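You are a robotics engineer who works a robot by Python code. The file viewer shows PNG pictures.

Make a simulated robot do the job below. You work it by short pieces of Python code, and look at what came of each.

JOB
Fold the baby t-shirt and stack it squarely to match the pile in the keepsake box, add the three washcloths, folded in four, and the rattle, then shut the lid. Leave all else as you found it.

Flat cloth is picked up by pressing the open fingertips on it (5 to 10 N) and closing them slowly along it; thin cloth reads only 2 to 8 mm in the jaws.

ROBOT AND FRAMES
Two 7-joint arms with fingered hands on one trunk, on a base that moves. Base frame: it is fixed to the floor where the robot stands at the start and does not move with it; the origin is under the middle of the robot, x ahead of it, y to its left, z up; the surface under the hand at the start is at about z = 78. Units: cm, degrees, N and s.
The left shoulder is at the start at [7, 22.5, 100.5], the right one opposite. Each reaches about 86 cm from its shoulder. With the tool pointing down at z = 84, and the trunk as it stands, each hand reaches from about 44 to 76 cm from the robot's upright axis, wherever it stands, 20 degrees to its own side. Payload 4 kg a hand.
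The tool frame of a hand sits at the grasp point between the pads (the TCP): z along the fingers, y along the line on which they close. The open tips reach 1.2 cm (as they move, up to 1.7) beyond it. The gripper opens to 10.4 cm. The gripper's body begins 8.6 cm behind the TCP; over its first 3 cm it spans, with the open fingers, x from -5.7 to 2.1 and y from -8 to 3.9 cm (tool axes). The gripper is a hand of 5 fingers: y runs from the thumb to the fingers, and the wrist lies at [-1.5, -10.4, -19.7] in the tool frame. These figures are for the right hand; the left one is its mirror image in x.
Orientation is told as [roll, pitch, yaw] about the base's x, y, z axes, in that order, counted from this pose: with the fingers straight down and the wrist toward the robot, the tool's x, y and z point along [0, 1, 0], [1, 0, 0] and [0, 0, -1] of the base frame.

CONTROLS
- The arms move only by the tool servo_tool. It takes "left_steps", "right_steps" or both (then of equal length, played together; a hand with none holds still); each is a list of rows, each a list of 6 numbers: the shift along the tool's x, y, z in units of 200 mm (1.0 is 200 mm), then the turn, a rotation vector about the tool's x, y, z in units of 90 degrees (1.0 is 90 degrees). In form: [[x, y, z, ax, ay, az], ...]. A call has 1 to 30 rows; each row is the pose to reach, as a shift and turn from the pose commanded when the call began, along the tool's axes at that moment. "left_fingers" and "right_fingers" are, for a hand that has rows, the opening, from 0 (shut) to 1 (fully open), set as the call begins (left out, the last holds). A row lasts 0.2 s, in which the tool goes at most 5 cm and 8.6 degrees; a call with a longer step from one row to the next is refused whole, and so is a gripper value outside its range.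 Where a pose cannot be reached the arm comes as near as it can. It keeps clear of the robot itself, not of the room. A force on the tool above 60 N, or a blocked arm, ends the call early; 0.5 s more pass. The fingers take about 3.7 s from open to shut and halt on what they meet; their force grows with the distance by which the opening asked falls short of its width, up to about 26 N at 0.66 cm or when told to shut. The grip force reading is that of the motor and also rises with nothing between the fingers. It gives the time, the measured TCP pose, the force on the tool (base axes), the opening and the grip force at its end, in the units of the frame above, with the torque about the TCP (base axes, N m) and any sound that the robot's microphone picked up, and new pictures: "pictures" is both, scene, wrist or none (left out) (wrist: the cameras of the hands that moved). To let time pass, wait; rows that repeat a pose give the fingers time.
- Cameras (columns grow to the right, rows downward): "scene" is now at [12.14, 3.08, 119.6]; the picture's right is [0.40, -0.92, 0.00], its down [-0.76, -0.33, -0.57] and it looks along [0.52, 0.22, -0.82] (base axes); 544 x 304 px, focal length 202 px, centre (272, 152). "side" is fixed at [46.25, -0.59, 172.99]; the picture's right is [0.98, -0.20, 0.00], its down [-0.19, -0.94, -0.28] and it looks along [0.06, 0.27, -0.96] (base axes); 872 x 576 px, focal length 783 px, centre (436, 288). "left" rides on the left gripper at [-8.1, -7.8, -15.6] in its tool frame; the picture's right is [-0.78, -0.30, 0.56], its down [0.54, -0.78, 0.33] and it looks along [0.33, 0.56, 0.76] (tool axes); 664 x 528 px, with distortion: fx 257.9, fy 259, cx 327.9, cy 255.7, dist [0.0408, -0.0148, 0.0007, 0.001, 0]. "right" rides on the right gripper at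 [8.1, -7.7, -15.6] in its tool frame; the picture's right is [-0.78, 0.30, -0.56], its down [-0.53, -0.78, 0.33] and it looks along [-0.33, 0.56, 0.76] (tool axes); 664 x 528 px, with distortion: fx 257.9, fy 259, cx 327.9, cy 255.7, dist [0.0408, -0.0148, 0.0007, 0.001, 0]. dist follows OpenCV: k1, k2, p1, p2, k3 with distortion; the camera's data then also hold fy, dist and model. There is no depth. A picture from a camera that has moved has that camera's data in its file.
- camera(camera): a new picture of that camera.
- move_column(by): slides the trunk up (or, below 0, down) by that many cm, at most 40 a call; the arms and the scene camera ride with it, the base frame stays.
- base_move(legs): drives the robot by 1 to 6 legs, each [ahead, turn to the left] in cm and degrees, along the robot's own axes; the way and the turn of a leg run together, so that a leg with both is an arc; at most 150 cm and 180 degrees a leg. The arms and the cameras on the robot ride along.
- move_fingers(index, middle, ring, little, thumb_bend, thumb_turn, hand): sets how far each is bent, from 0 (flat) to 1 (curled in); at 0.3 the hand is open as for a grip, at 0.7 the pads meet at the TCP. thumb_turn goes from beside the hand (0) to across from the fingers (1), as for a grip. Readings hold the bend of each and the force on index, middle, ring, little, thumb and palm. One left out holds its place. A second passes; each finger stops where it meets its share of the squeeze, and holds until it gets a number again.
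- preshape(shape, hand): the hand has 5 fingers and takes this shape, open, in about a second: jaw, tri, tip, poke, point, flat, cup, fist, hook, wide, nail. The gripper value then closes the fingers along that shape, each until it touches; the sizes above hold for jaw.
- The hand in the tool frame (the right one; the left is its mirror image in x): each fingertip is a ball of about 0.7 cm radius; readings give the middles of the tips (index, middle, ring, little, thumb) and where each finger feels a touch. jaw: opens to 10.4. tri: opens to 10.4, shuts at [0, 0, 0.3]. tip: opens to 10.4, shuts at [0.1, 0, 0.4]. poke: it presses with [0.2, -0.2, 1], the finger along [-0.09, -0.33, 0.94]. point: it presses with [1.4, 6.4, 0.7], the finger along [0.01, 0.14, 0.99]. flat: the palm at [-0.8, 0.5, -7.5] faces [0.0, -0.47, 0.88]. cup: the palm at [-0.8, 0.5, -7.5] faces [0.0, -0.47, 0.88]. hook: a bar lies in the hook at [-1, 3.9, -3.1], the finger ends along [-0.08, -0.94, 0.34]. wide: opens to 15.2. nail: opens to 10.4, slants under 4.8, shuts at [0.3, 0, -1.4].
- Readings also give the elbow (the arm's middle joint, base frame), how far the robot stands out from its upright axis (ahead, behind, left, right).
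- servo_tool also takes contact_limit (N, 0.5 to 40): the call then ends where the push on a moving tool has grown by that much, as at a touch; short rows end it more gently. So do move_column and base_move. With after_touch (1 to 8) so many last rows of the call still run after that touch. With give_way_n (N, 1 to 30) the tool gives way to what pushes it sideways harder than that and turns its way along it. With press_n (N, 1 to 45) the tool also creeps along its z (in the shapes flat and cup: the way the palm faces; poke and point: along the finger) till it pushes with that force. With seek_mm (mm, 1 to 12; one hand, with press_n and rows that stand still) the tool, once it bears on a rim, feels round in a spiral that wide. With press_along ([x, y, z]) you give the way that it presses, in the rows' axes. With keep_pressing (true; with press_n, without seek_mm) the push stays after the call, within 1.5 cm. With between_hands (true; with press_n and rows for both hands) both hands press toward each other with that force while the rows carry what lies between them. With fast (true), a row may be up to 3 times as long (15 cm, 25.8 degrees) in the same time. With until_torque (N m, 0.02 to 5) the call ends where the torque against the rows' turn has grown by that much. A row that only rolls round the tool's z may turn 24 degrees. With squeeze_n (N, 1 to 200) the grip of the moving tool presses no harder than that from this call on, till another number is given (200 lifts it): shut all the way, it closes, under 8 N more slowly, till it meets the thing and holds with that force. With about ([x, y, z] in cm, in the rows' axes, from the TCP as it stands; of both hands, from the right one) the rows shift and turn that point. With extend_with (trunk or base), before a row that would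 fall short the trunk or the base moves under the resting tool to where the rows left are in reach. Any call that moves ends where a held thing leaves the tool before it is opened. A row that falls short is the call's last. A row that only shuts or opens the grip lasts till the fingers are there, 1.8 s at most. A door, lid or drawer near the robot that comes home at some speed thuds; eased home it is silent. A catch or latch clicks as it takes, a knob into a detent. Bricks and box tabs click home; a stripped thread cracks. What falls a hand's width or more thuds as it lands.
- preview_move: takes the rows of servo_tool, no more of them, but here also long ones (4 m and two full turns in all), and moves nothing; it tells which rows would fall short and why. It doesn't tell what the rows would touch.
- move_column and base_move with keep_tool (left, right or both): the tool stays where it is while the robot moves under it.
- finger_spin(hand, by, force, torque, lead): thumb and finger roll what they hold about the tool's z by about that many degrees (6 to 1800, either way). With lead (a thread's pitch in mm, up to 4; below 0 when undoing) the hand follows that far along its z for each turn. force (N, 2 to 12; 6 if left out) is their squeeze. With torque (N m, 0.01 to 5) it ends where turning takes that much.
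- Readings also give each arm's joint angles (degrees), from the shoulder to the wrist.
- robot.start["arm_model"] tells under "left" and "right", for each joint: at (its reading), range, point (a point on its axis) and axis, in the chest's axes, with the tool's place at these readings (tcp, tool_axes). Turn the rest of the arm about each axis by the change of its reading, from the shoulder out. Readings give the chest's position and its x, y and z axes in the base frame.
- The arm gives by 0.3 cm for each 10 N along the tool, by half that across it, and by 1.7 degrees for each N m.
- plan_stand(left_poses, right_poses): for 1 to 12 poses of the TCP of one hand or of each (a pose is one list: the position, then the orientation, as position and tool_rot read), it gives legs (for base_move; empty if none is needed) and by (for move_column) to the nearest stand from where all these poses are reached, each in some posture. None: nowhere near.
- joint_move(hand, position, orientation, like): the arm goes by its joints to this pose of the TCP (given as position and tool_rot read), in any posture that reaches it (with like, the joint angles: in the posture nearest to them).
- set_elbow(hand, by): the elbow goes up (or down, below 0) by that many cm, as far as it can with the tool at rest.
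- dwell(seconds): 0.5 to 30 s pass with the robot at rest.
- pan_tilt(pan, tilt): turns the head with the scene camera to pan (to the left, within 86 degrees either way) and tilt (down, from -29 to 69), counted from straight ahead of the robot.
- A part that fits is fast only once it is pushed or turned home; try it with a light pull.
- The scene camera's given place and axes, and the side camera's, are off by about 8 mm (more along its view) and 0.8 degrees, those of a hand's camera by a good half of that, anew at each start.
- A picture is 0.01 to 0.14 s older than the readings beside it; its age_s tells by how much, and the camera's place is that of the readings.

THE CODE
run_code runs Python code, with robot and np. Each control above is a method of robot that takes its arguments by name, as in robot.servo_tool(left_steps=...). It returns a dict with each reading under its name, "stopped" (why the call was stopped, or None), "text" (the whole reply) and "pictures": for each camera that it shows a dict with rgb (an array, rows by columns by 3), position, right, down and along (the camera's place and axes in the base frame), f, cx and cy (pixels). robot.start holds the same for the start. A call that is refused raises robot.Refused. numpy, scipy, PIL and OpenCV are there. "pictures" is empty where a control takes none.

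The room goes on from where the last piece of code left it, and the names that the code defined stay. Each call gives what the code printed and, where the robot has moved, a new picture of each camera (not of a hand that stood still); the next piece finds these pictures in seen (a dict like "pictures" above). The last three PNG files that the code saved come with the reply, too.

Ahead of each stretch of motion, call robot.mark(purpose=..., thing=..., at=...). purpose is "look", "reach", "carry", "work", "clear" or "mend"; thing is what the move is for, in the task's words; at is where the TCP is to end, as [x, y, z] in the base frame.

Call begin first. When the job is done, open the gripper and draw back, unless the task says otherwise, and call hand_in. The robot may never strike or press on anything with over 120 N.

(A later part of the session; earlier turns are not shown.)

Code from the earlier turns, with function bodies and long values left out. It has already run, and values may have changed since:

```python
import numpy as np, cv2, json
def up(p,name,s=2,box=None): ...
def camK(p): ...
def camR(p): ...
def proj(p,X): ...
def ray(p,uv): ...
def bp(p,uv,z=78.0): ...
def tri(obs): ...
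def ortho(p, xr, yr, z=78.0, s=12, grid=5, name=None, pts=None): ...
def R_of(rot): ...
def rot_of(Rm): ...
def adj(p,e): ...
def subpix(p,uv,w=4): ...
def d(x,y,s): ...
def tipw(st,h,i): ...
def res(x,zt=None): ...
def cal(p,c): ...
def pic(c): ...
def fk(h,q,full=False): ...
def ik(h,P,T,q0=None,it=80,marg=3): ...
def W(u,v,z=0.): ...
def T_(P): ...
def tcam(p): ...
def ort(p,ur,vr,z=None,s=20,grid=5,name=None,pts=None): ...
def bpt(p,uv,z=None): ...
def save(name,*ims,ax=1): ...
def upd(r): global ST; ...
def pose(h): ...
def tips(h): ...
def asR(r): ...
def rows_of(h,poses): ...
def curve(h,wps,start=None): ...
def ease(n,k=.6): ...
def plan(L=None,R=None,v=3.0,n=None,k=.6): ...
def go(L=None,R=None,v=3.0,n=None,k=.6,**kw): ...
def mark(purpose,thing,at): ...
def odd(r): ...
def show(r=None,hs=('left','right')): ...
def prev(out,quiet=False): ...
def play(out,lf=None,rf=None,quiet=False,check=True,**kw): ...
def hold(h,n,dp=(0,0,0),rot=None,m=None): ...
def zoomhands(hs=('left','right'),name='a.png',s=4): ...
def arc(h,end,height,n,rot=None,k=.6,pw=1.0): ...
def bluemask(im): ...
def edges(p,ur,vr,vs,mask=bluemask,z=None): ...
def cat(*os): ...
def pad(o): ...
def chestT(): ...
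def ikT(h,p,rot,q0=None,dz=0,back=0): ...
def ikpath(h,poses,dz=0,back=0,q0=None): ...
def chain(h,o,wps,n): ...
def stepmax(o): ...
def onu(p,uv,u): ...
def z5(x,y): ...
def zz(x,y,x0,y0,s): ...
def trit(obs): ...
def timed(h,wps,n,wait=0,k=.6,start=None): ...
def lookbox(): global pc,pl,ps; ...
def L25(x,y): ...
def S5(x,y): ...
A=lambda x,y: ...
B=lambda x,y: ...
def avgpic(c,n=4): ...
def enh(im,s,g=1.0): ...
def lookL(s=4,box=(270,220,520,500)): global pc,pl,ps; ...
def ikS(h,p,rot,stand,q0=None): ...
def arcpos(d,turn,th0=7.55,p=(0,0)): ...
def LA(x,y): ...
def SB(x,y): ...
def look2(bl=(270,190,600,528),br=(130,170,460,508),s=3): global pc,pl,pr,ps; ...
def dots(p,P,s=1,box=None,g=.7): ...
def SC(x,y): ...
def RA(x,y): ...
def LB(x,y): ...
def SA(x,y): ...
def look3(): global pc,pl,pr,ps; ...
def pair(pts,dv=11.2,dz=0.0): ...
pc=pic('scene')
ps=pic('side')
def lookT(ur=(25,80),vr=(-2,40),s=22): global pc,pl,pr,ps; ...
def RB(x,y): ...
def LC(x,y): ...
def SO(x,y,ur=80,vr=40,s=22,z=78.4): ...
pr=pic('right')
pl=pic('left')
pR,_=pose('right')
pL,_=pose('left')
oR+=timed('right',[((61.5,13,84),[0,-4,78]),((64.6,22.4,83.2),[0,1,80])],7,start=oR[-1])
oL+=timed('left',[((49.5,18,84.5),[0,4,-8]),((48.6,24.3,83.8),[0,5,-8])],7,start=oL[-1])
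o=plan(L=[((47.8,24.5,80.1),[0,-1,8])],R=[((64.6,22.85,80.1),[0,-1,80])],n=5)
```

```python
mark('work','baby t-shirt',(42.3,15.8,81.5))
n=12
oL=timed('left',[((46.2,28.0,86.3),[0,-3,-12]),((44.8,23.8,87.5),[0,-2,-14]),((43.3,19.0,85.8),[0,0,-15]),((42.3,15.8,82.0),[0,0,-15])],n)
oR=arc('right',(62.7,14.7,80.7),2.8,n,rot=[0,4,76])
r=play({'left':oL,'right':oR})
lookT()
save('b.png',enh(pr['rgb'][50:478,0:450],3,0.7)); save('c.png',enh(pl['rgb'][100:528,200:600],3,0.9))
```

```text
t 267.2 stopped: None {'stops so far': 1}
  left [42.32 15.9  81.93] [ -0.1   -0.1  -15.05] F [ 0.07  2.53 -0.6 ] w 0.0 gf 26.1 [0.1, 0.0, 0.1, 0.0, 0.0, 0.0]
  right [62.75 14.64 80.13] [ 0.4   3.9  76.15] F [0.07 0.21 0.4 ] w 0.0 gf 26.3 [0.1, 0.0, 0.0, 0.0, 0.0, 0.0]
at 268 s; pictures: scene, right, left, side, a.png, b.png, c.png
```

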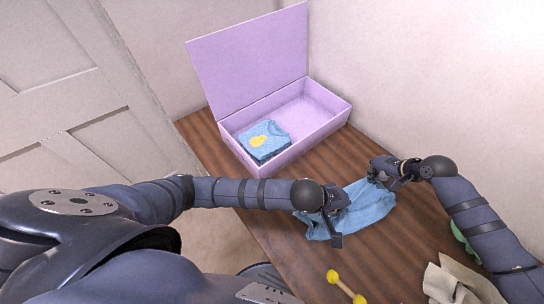

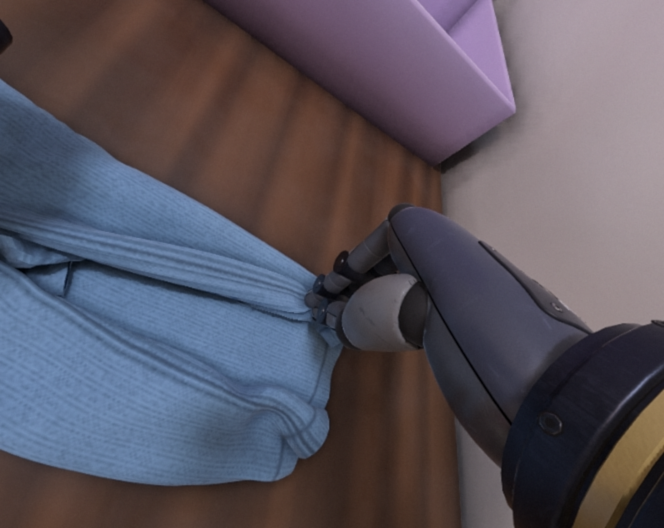

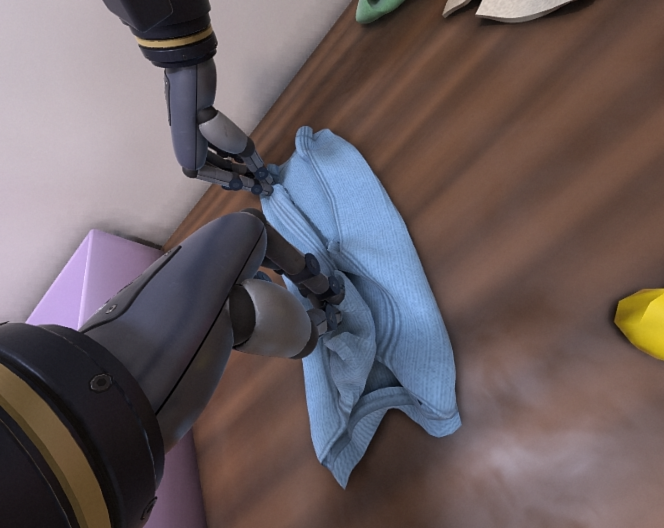

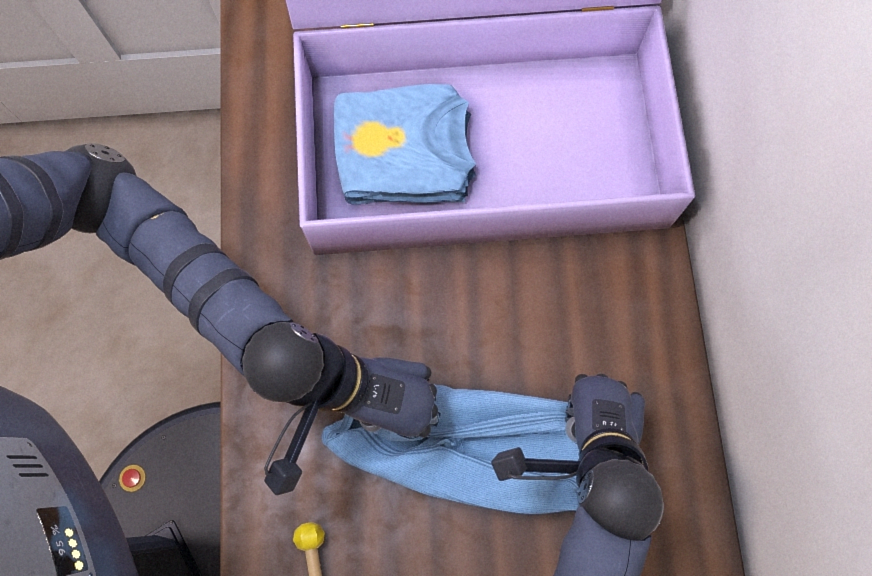

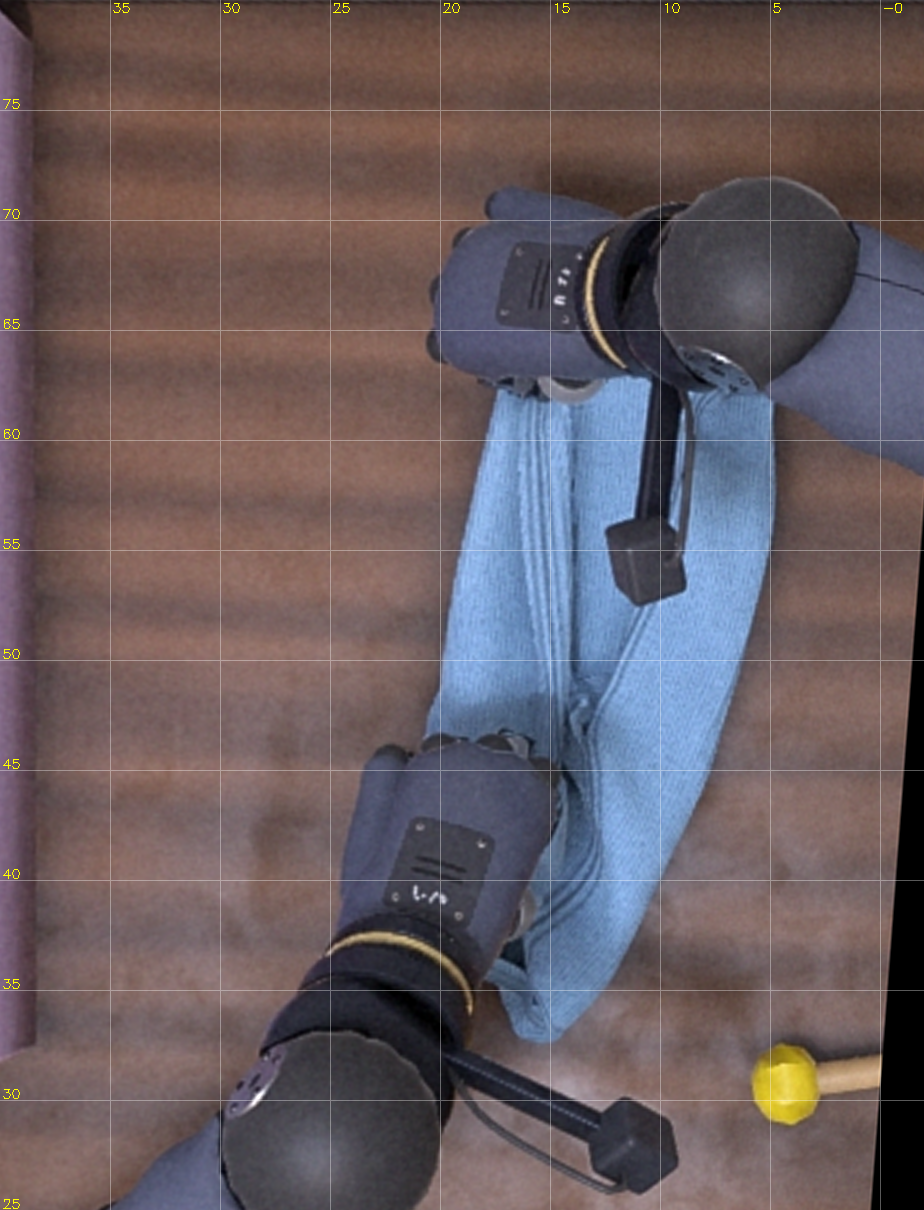

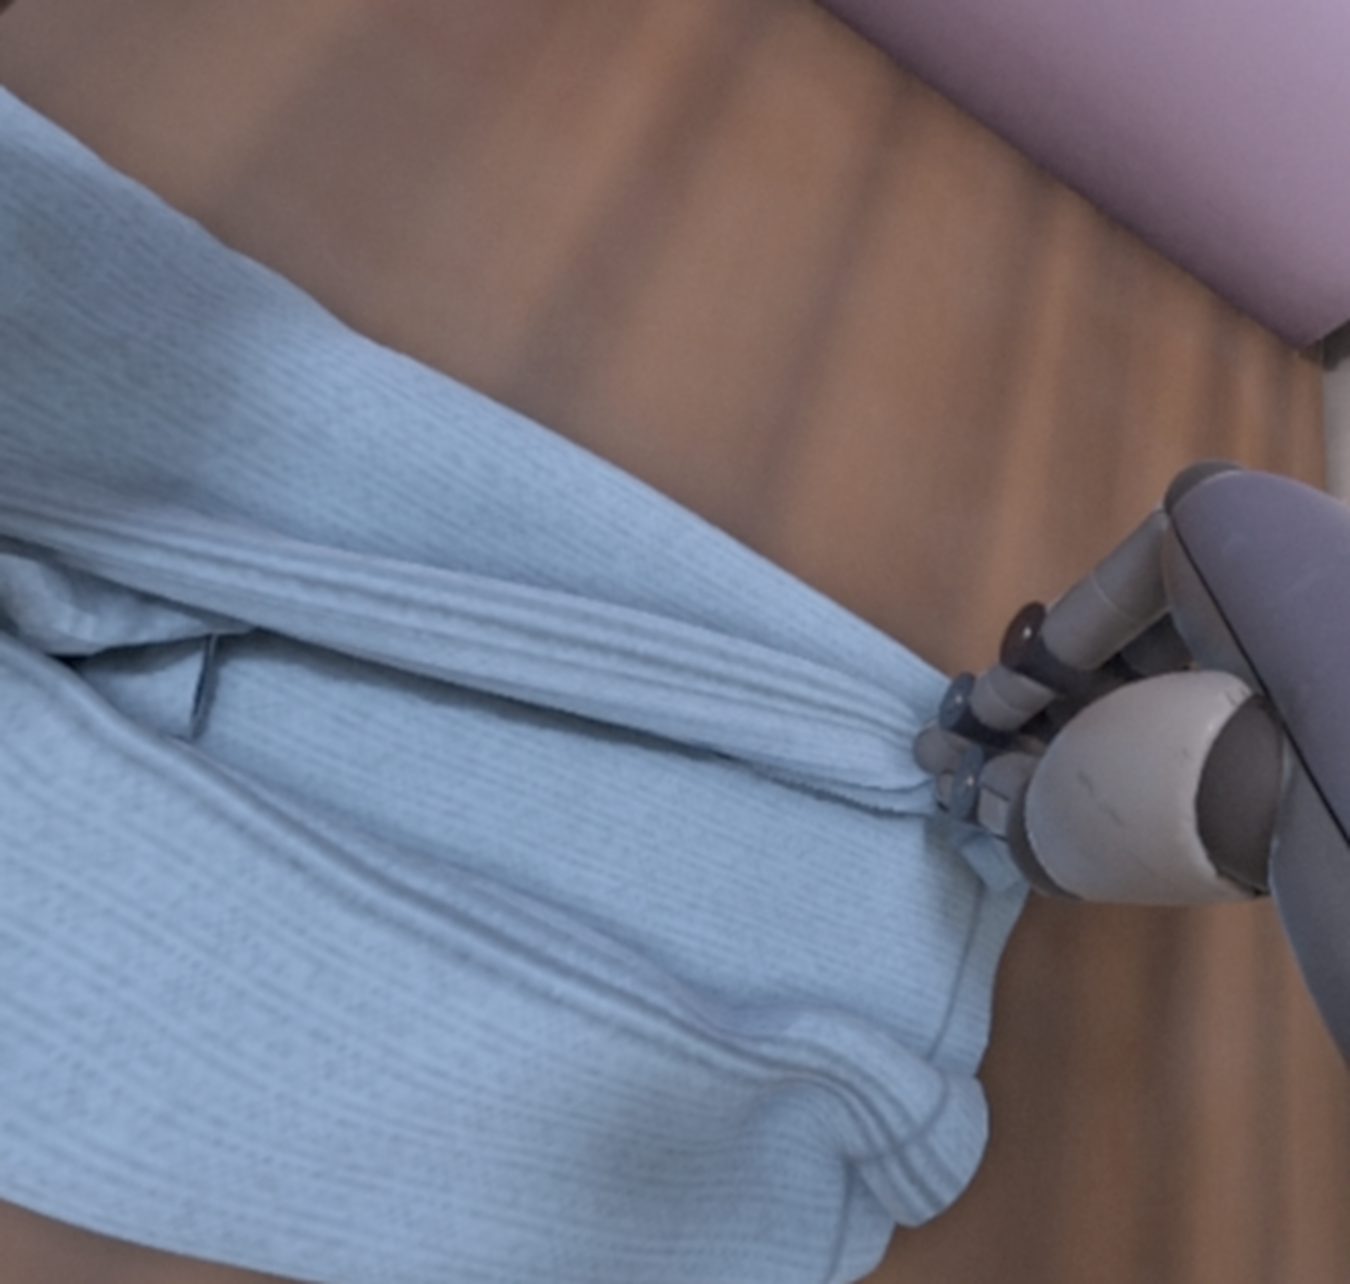

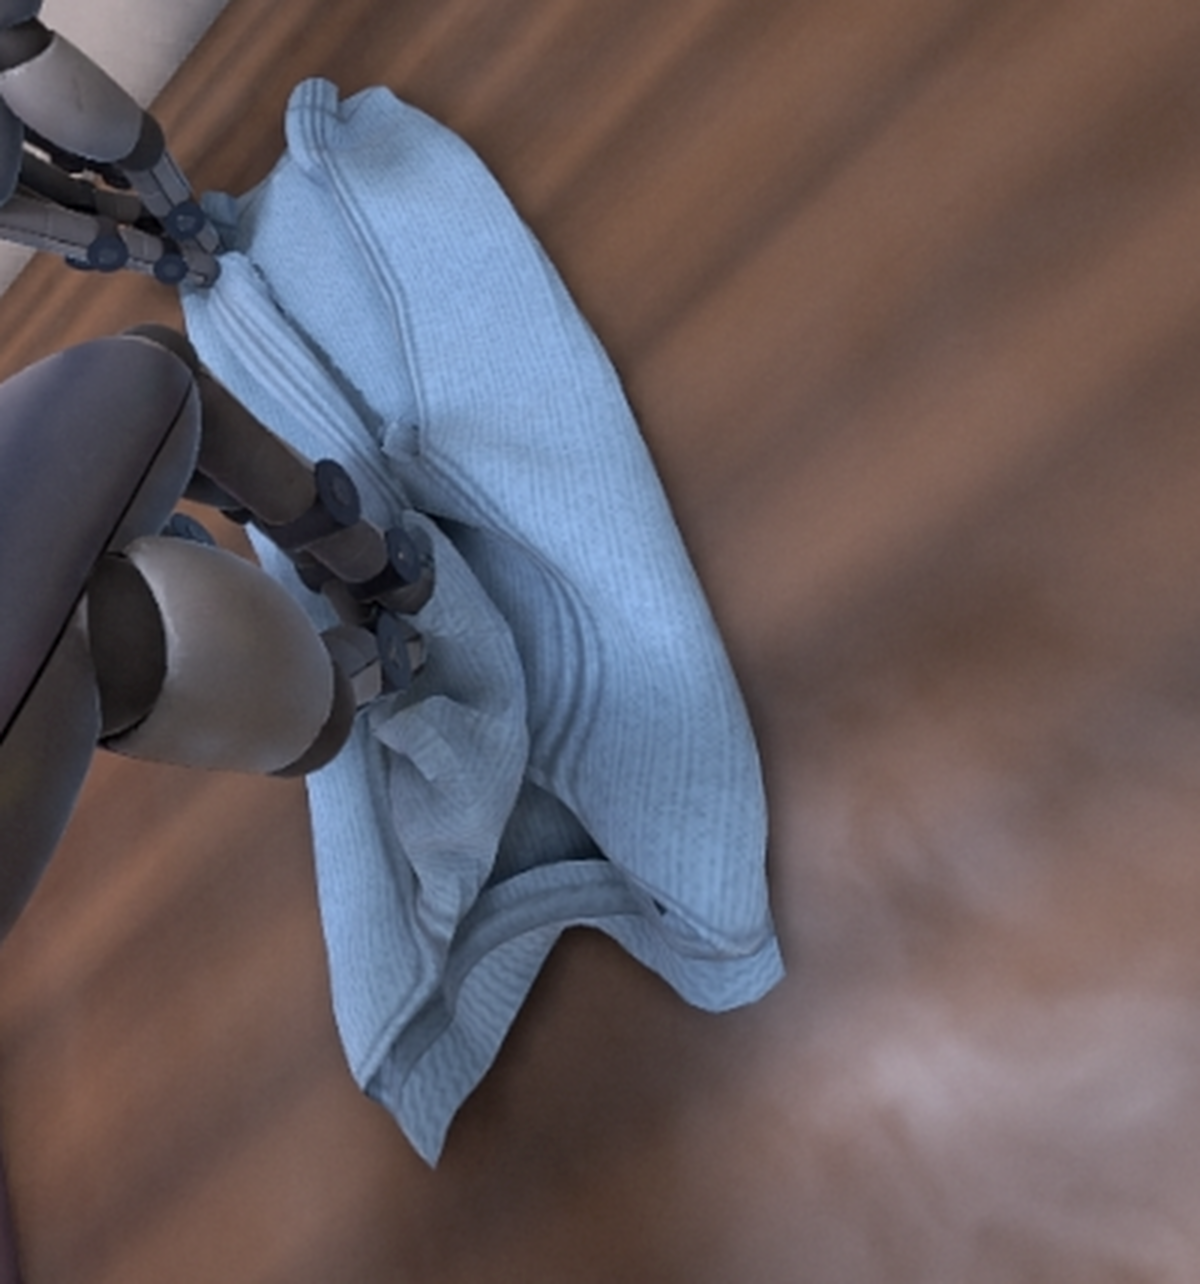

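```python
lookT()
print(pose('left'), pose('right'))
```

```text
(array([42.32, 15.9 , 81.93]), array([[ 0.26,  0.97,  0.  ],
       [ 0.97, -0.26, -0.  ],
       [-0.  ,  0.  , -1.  ]])) (array([62.75, 14.64, 80.13]), array([[-0.97,  0.24, -0.02],
       [ 0.24,  0.97, -0.06],
       [ 0.01, -0.07, -1.  ]]))
at 272 s; pictures: a.png
```

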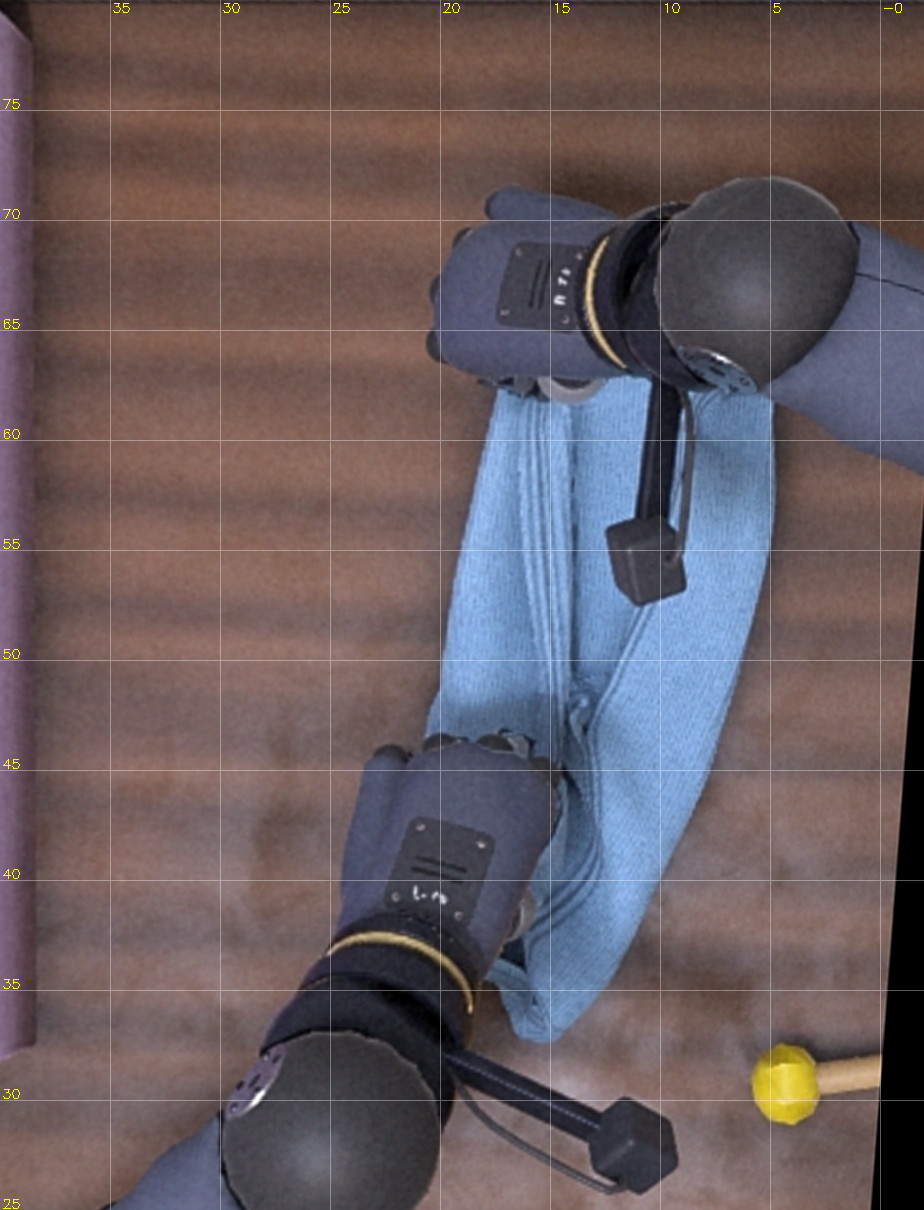

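```python
save('a.png',enh(pr['rgb'],2,0.8))
save('b.png',enh(pl['rgb'],2,0.8))
save('c.png',enh(pc['rgb'],3,0.8))
```

```text
at 272 s; pictures: a.png, b.png, c.png
```

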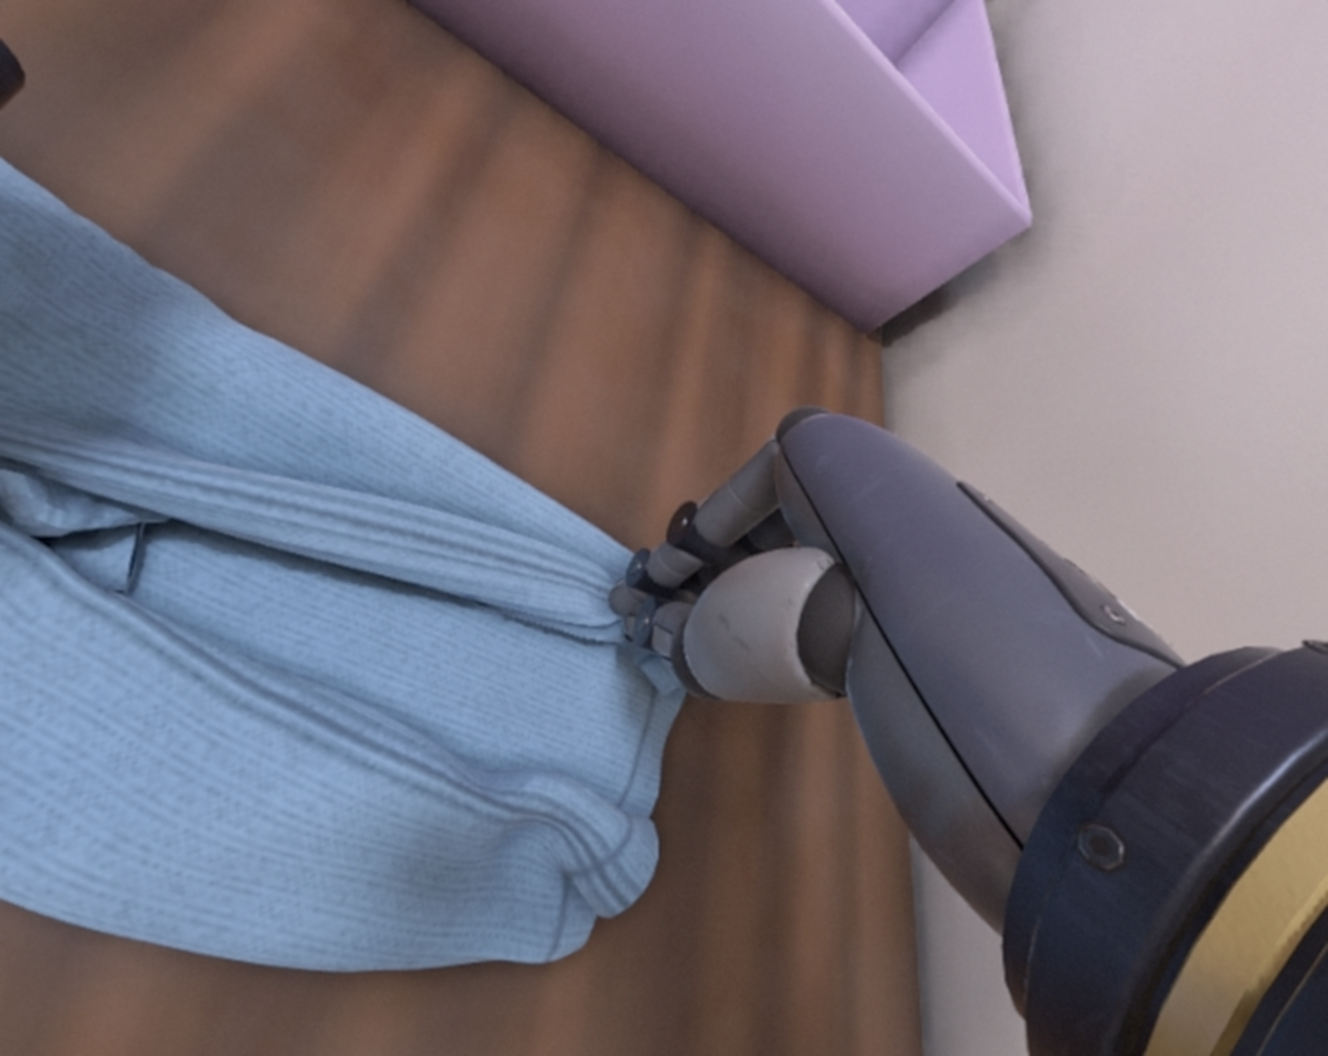

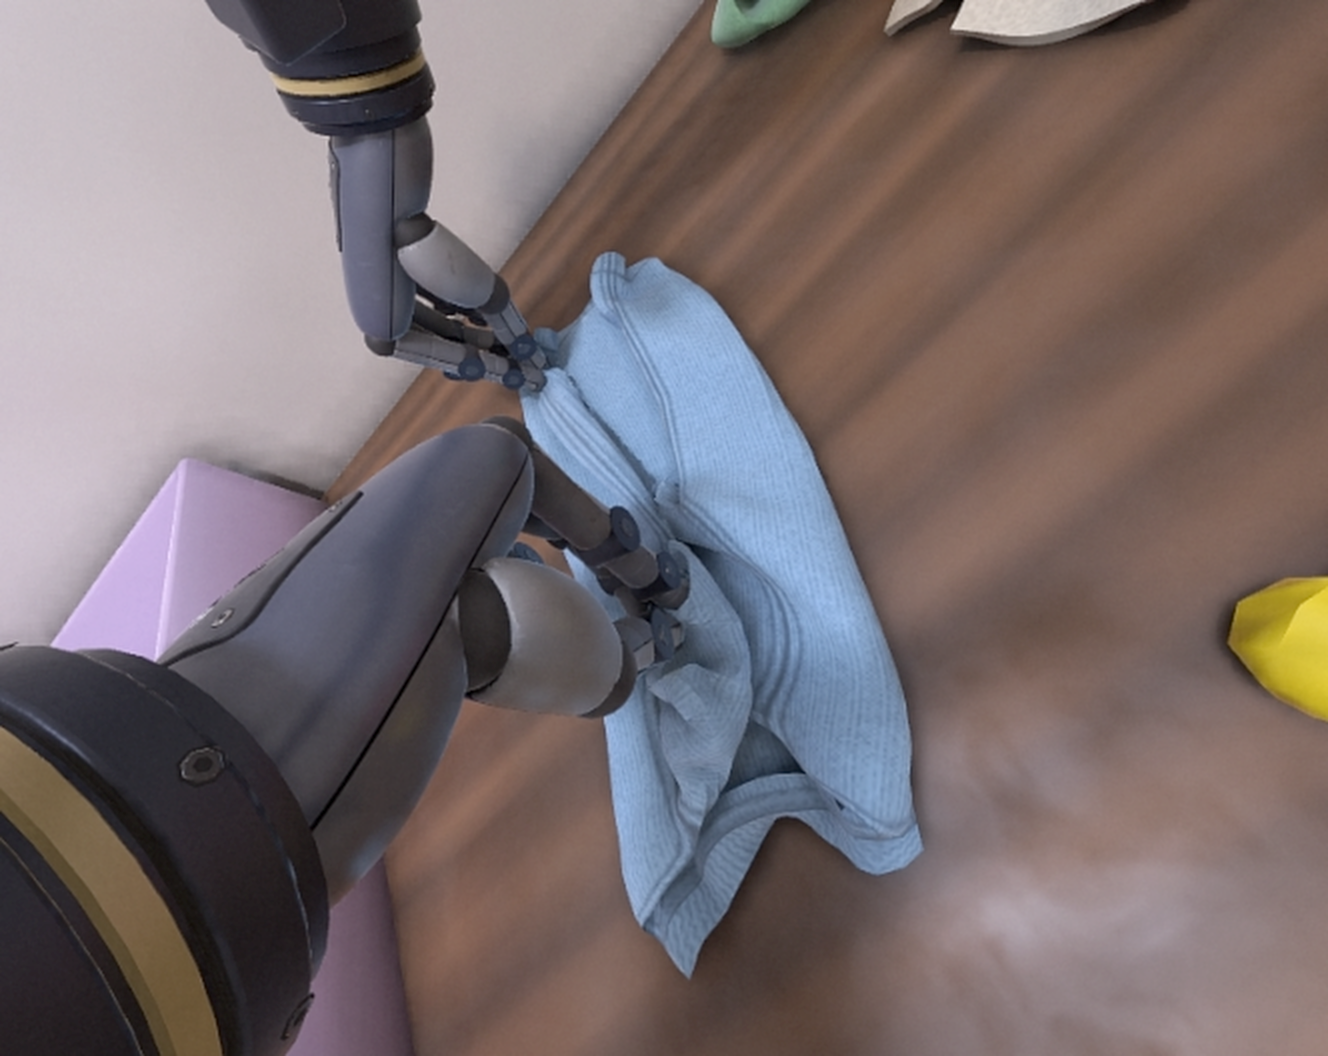

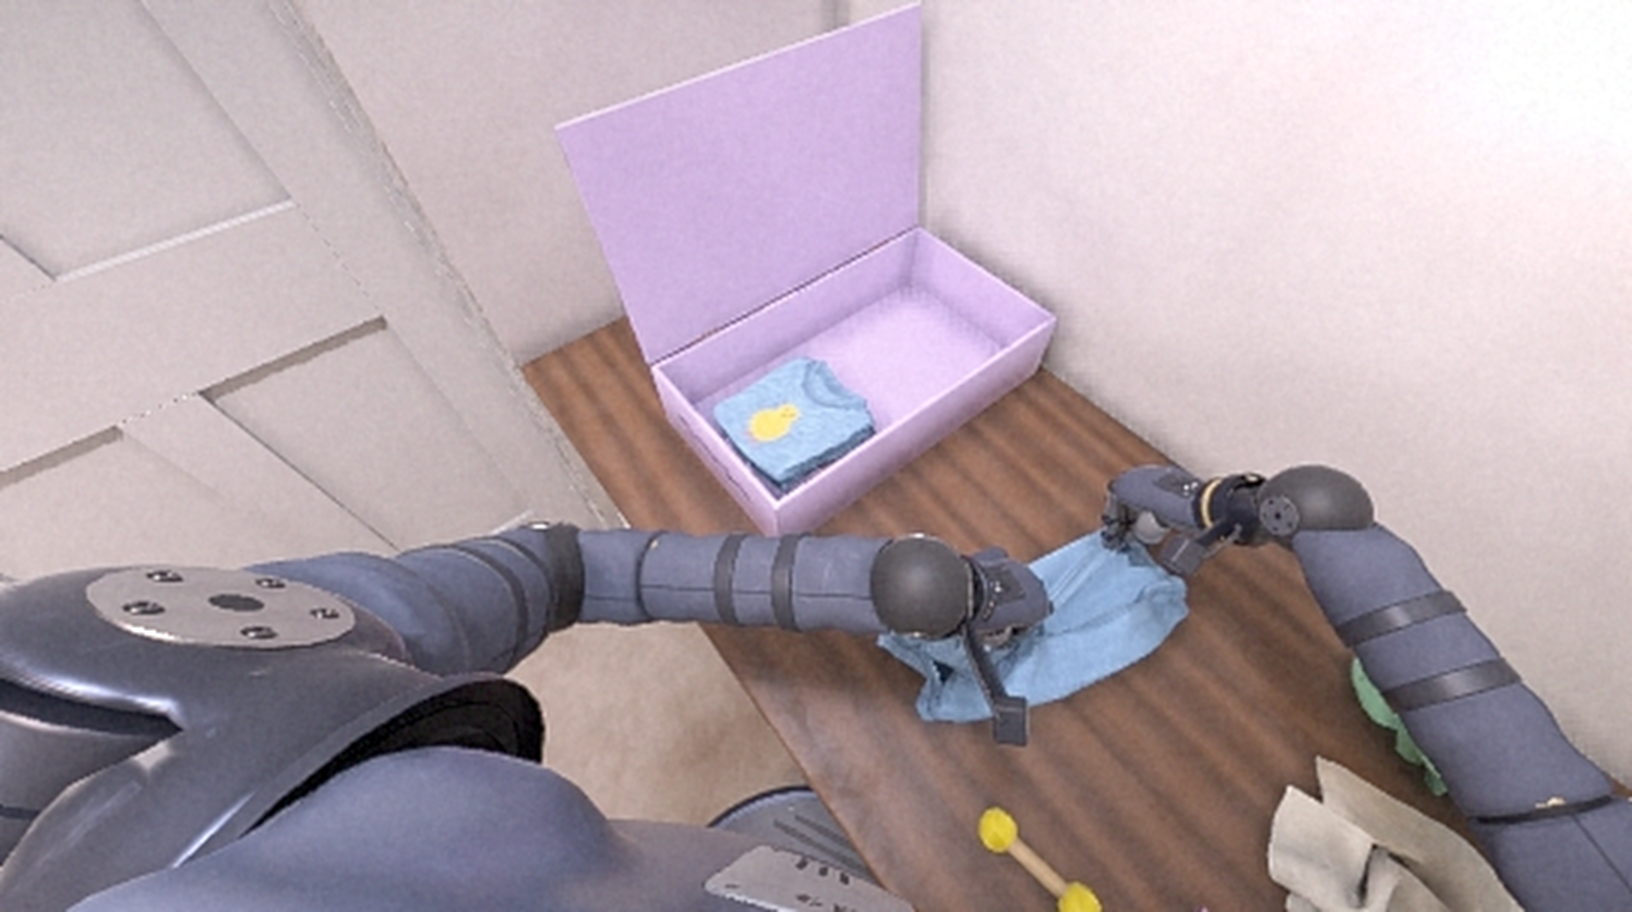

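```python
ort(pl,(28,70),(0,30),z=78.6,s=26,name='a.png')
ort(pr,(28,70),(0,30),z=78.6,s=26,name='b.png')
print(tips('left').round(1)); print(tips('right').round(1))
```

```text
[[42.5 15.1 81.5]
 [43.1 16.5 81.5]
 [43.1 18.6 81.9]
 [43.6 19.9 83.1]
 [41.9 16.3 81.7]]
[[62.2 15.1 79.7]
 [64.3 14.7 79.6]
 [65.3 14.  80. ]
 [67.  13.9 81.3]
 [62.9 14.4 80. ]]
at 272 s; pictures: a.png, b.png
```

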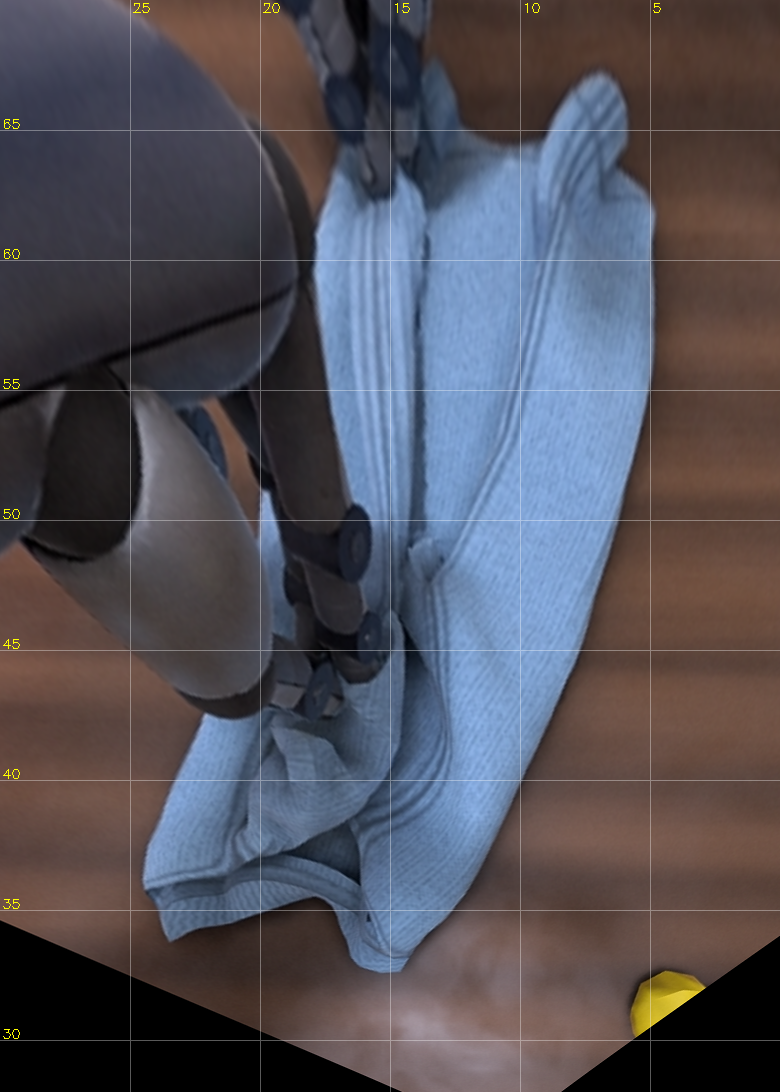

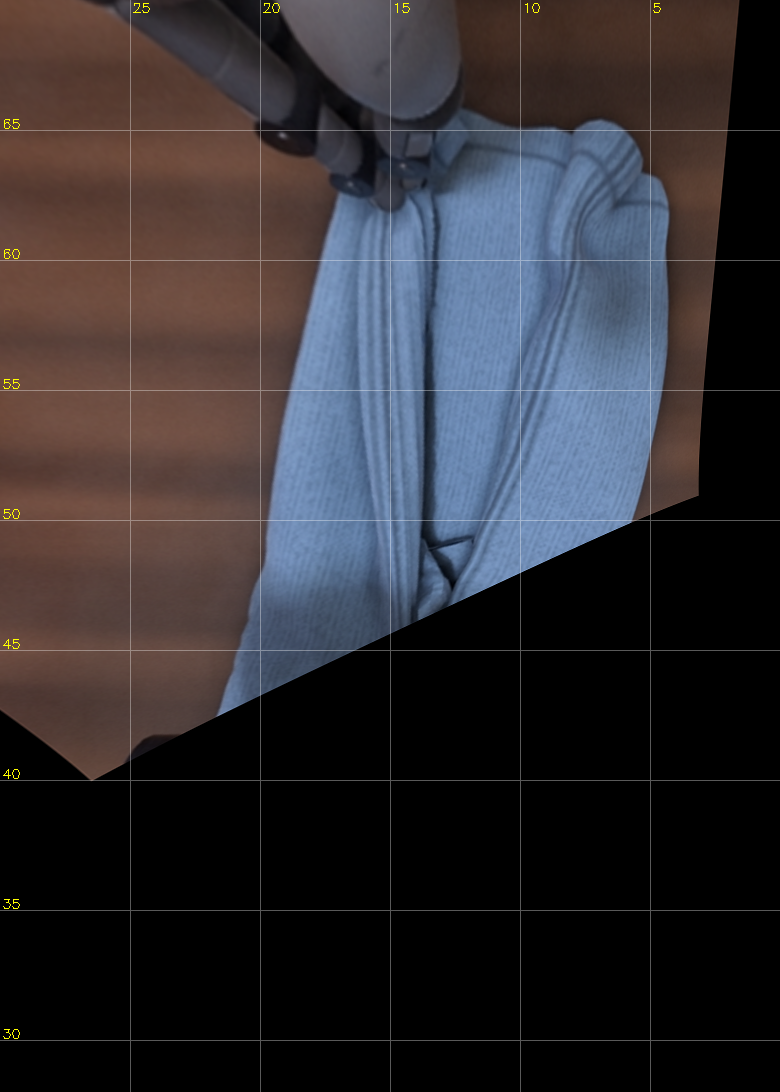

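```python
mark('work','baby t-shirt',(43.2,19.4,81.6))
o={'left':arc('left',(43.2,19.4,81.6),1.5,6),'right':arc('right',(63.1,16.2,80.4),1.5,6)}
r=play(o)
lookT()
ort(pl,(28,70),(0,30),z=78.6,s=26,name='a.png')
ort(pr,(28,70),(0,30),z=78.6,s=26,name='b.png')
ort(ps,(28,70),(0,30),z=78.6,s=26,name='c.png')
```

```text
t 274.4 stopped: None {'stops so far': 1}
  left [43.23 19.44 81.61] [ -0.1   -0.1  -15.05] F [ 0.47  1.78 -0.7 ] w 0.0 gf 26.0 [0.0, 0.1, 0.0, 0.0, 0.0, 0.0]
  right [63.03 16.15 80.39] [ 0.3   3.9  76.15] F [-0.5   0.74 -0.3 ] w 0.0 gf 25.8 [0.0, 0.1, 0.1, 0.0, 0.1, 0.0]
at 275 s; pictures: scene, right, left, side, a.png, b.png, c.png
```

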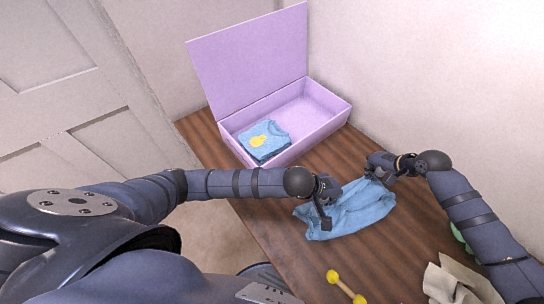

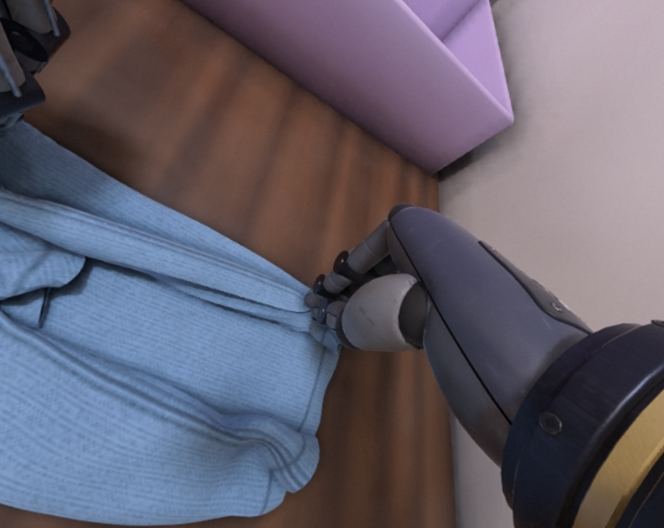

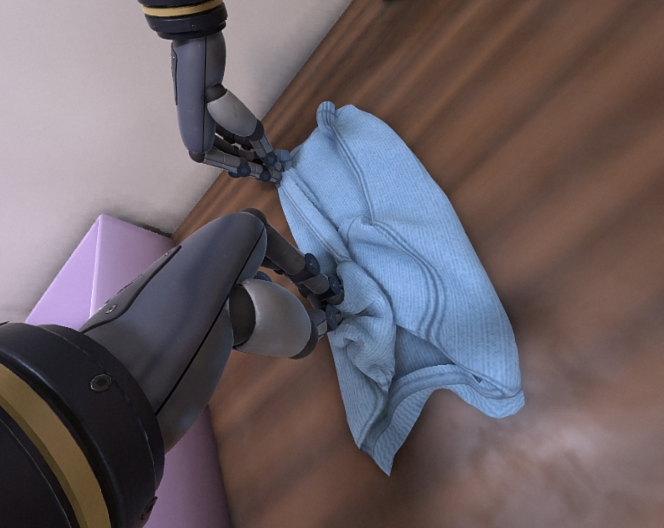

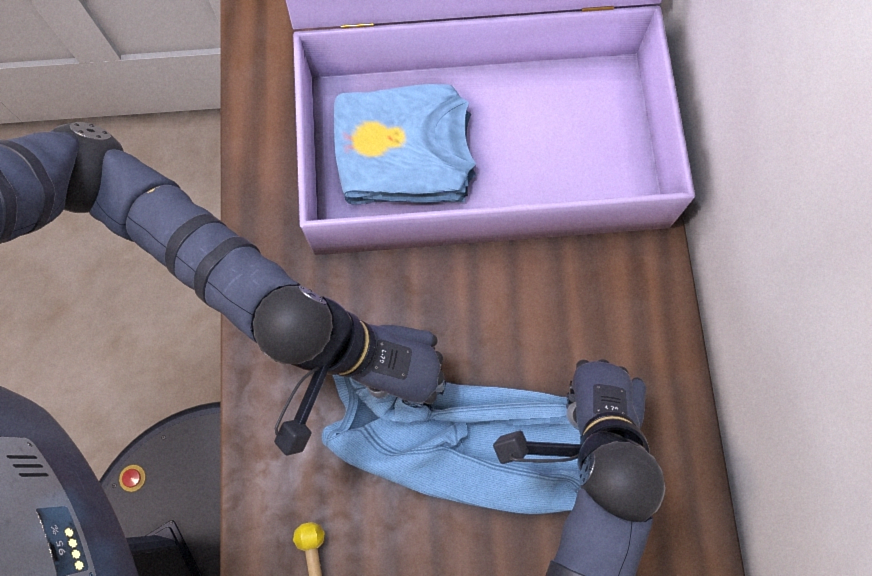

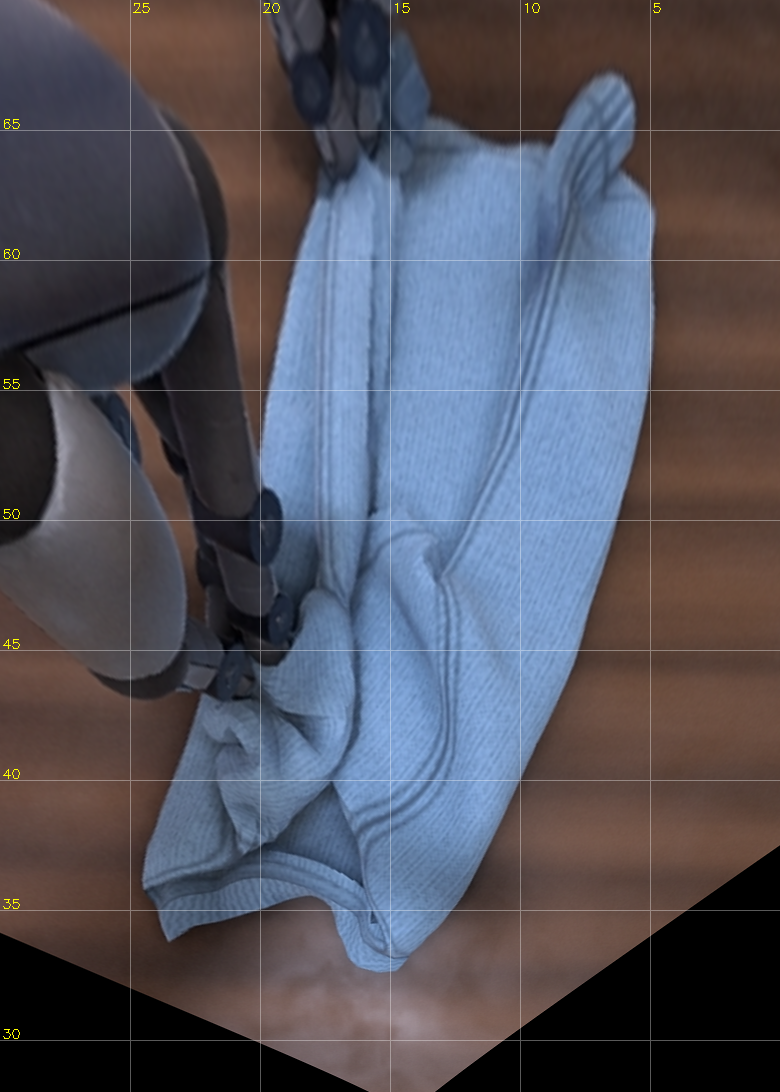

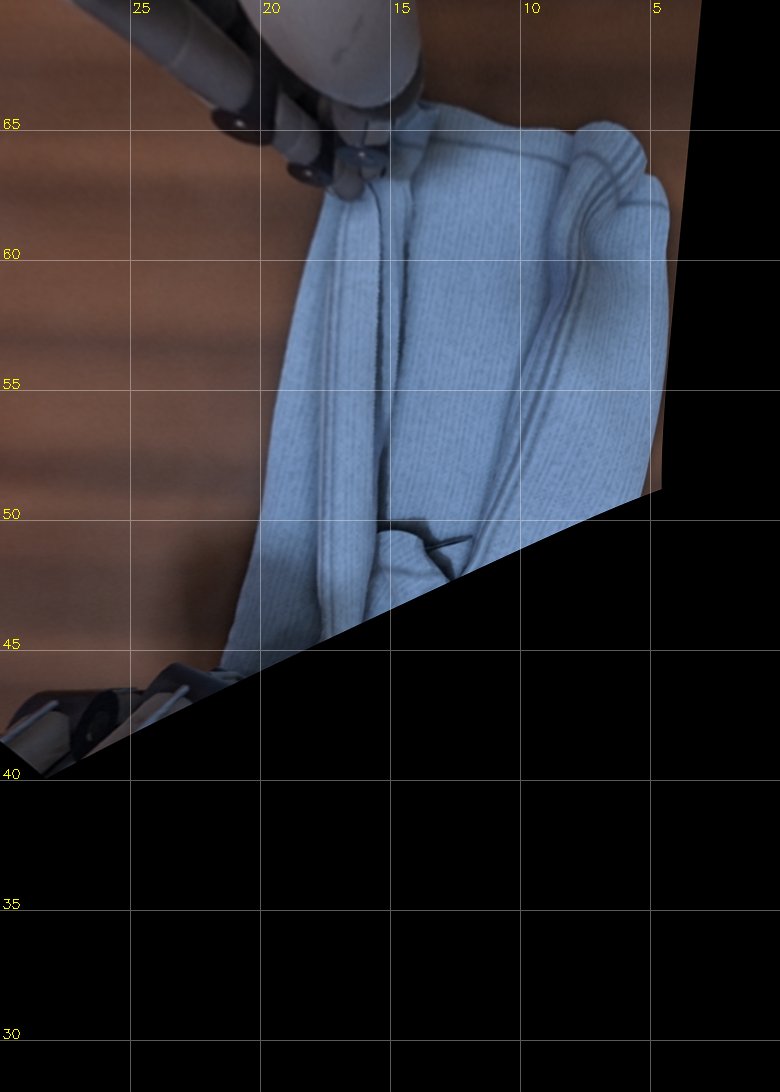

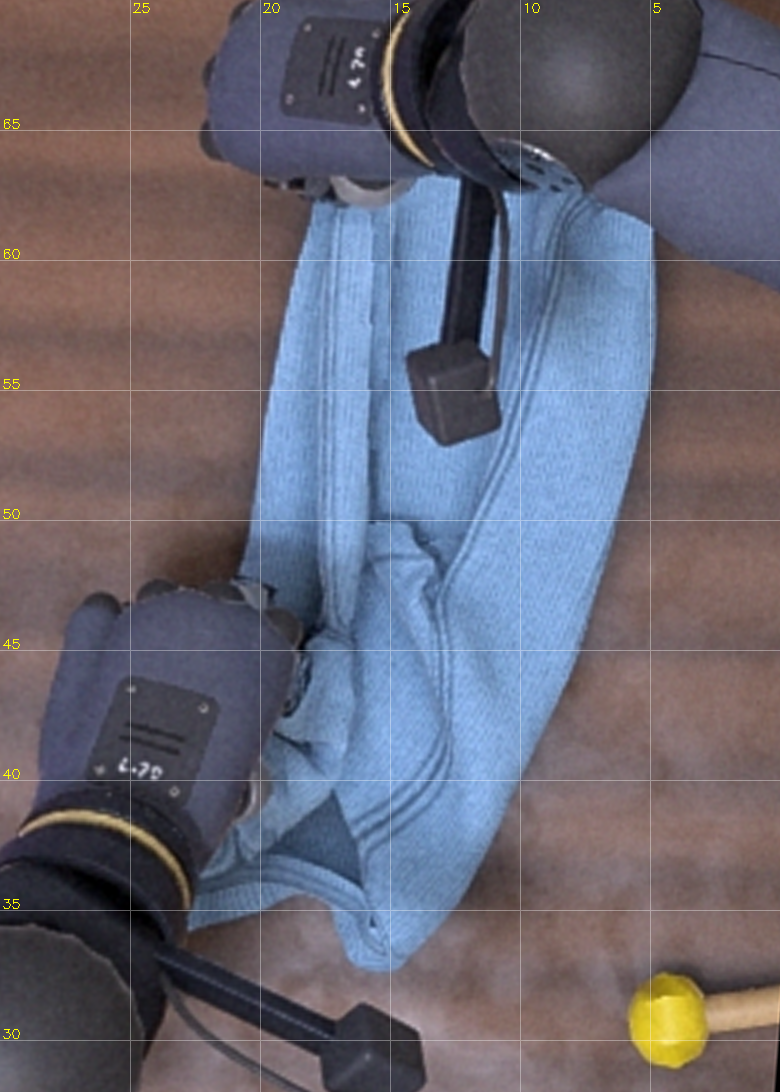

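```python
mark('work','baby t-shirt',(43.2,15.6,81.3))
o={'left':arc('left',(43.2,15.6,81.3),0.8,4),'right':arc('right',(62.9,15.2,80.3),0.3,4)}
r=play(o,quiet=True)
mark('clear','baby t-shirt',(43.2,15.6,85))
o={'left':hold('left',2,(0,0,0.3))+[(np.array([43.2,15.6,z]),asR([0,0,-15])) for z in (82.2,83.2,84.5,86)],
   'right':hold('right',2,(0,0,0.3))+[(np.array([62.9,15.2,z]),asR([0,4,76])) for z in (81.2,82.2,83.5,85)]}
r=play(o,lf=0.3,rf=0.3)
lookT()
ort(pl,(28,70),(0,30),z=78.6,s=26,name='a.png')
ort(pr,(28,70),(0,30),z=78.6,s=26,name='b.png')
ort(ps,(28,70),(0,30),z=78.6,s=26,name='c.png')
```

```text
t 277.3 stopped: None {'stops so far': 1}
  left [43.14 15.53 86.04] [ -0.1   -0.1  -15.15] F [ 0.31  2.26 -1.5 ] w 3.08 gf 0.1 [0.0, 0.0, 0.1, 0.0, 0.0, 0.1]
  right [62.9  15.24 85.04] [-0.1   4.1  76.05] F [-1.28  0.54 -1.  ] w 3.2 gf 0.0 [0.1, 0.0, 0.1, 0.0, 0.0, 0.0]
at 277 s; pictures: scene, right, left, side, a.png, b.png, c.png
```

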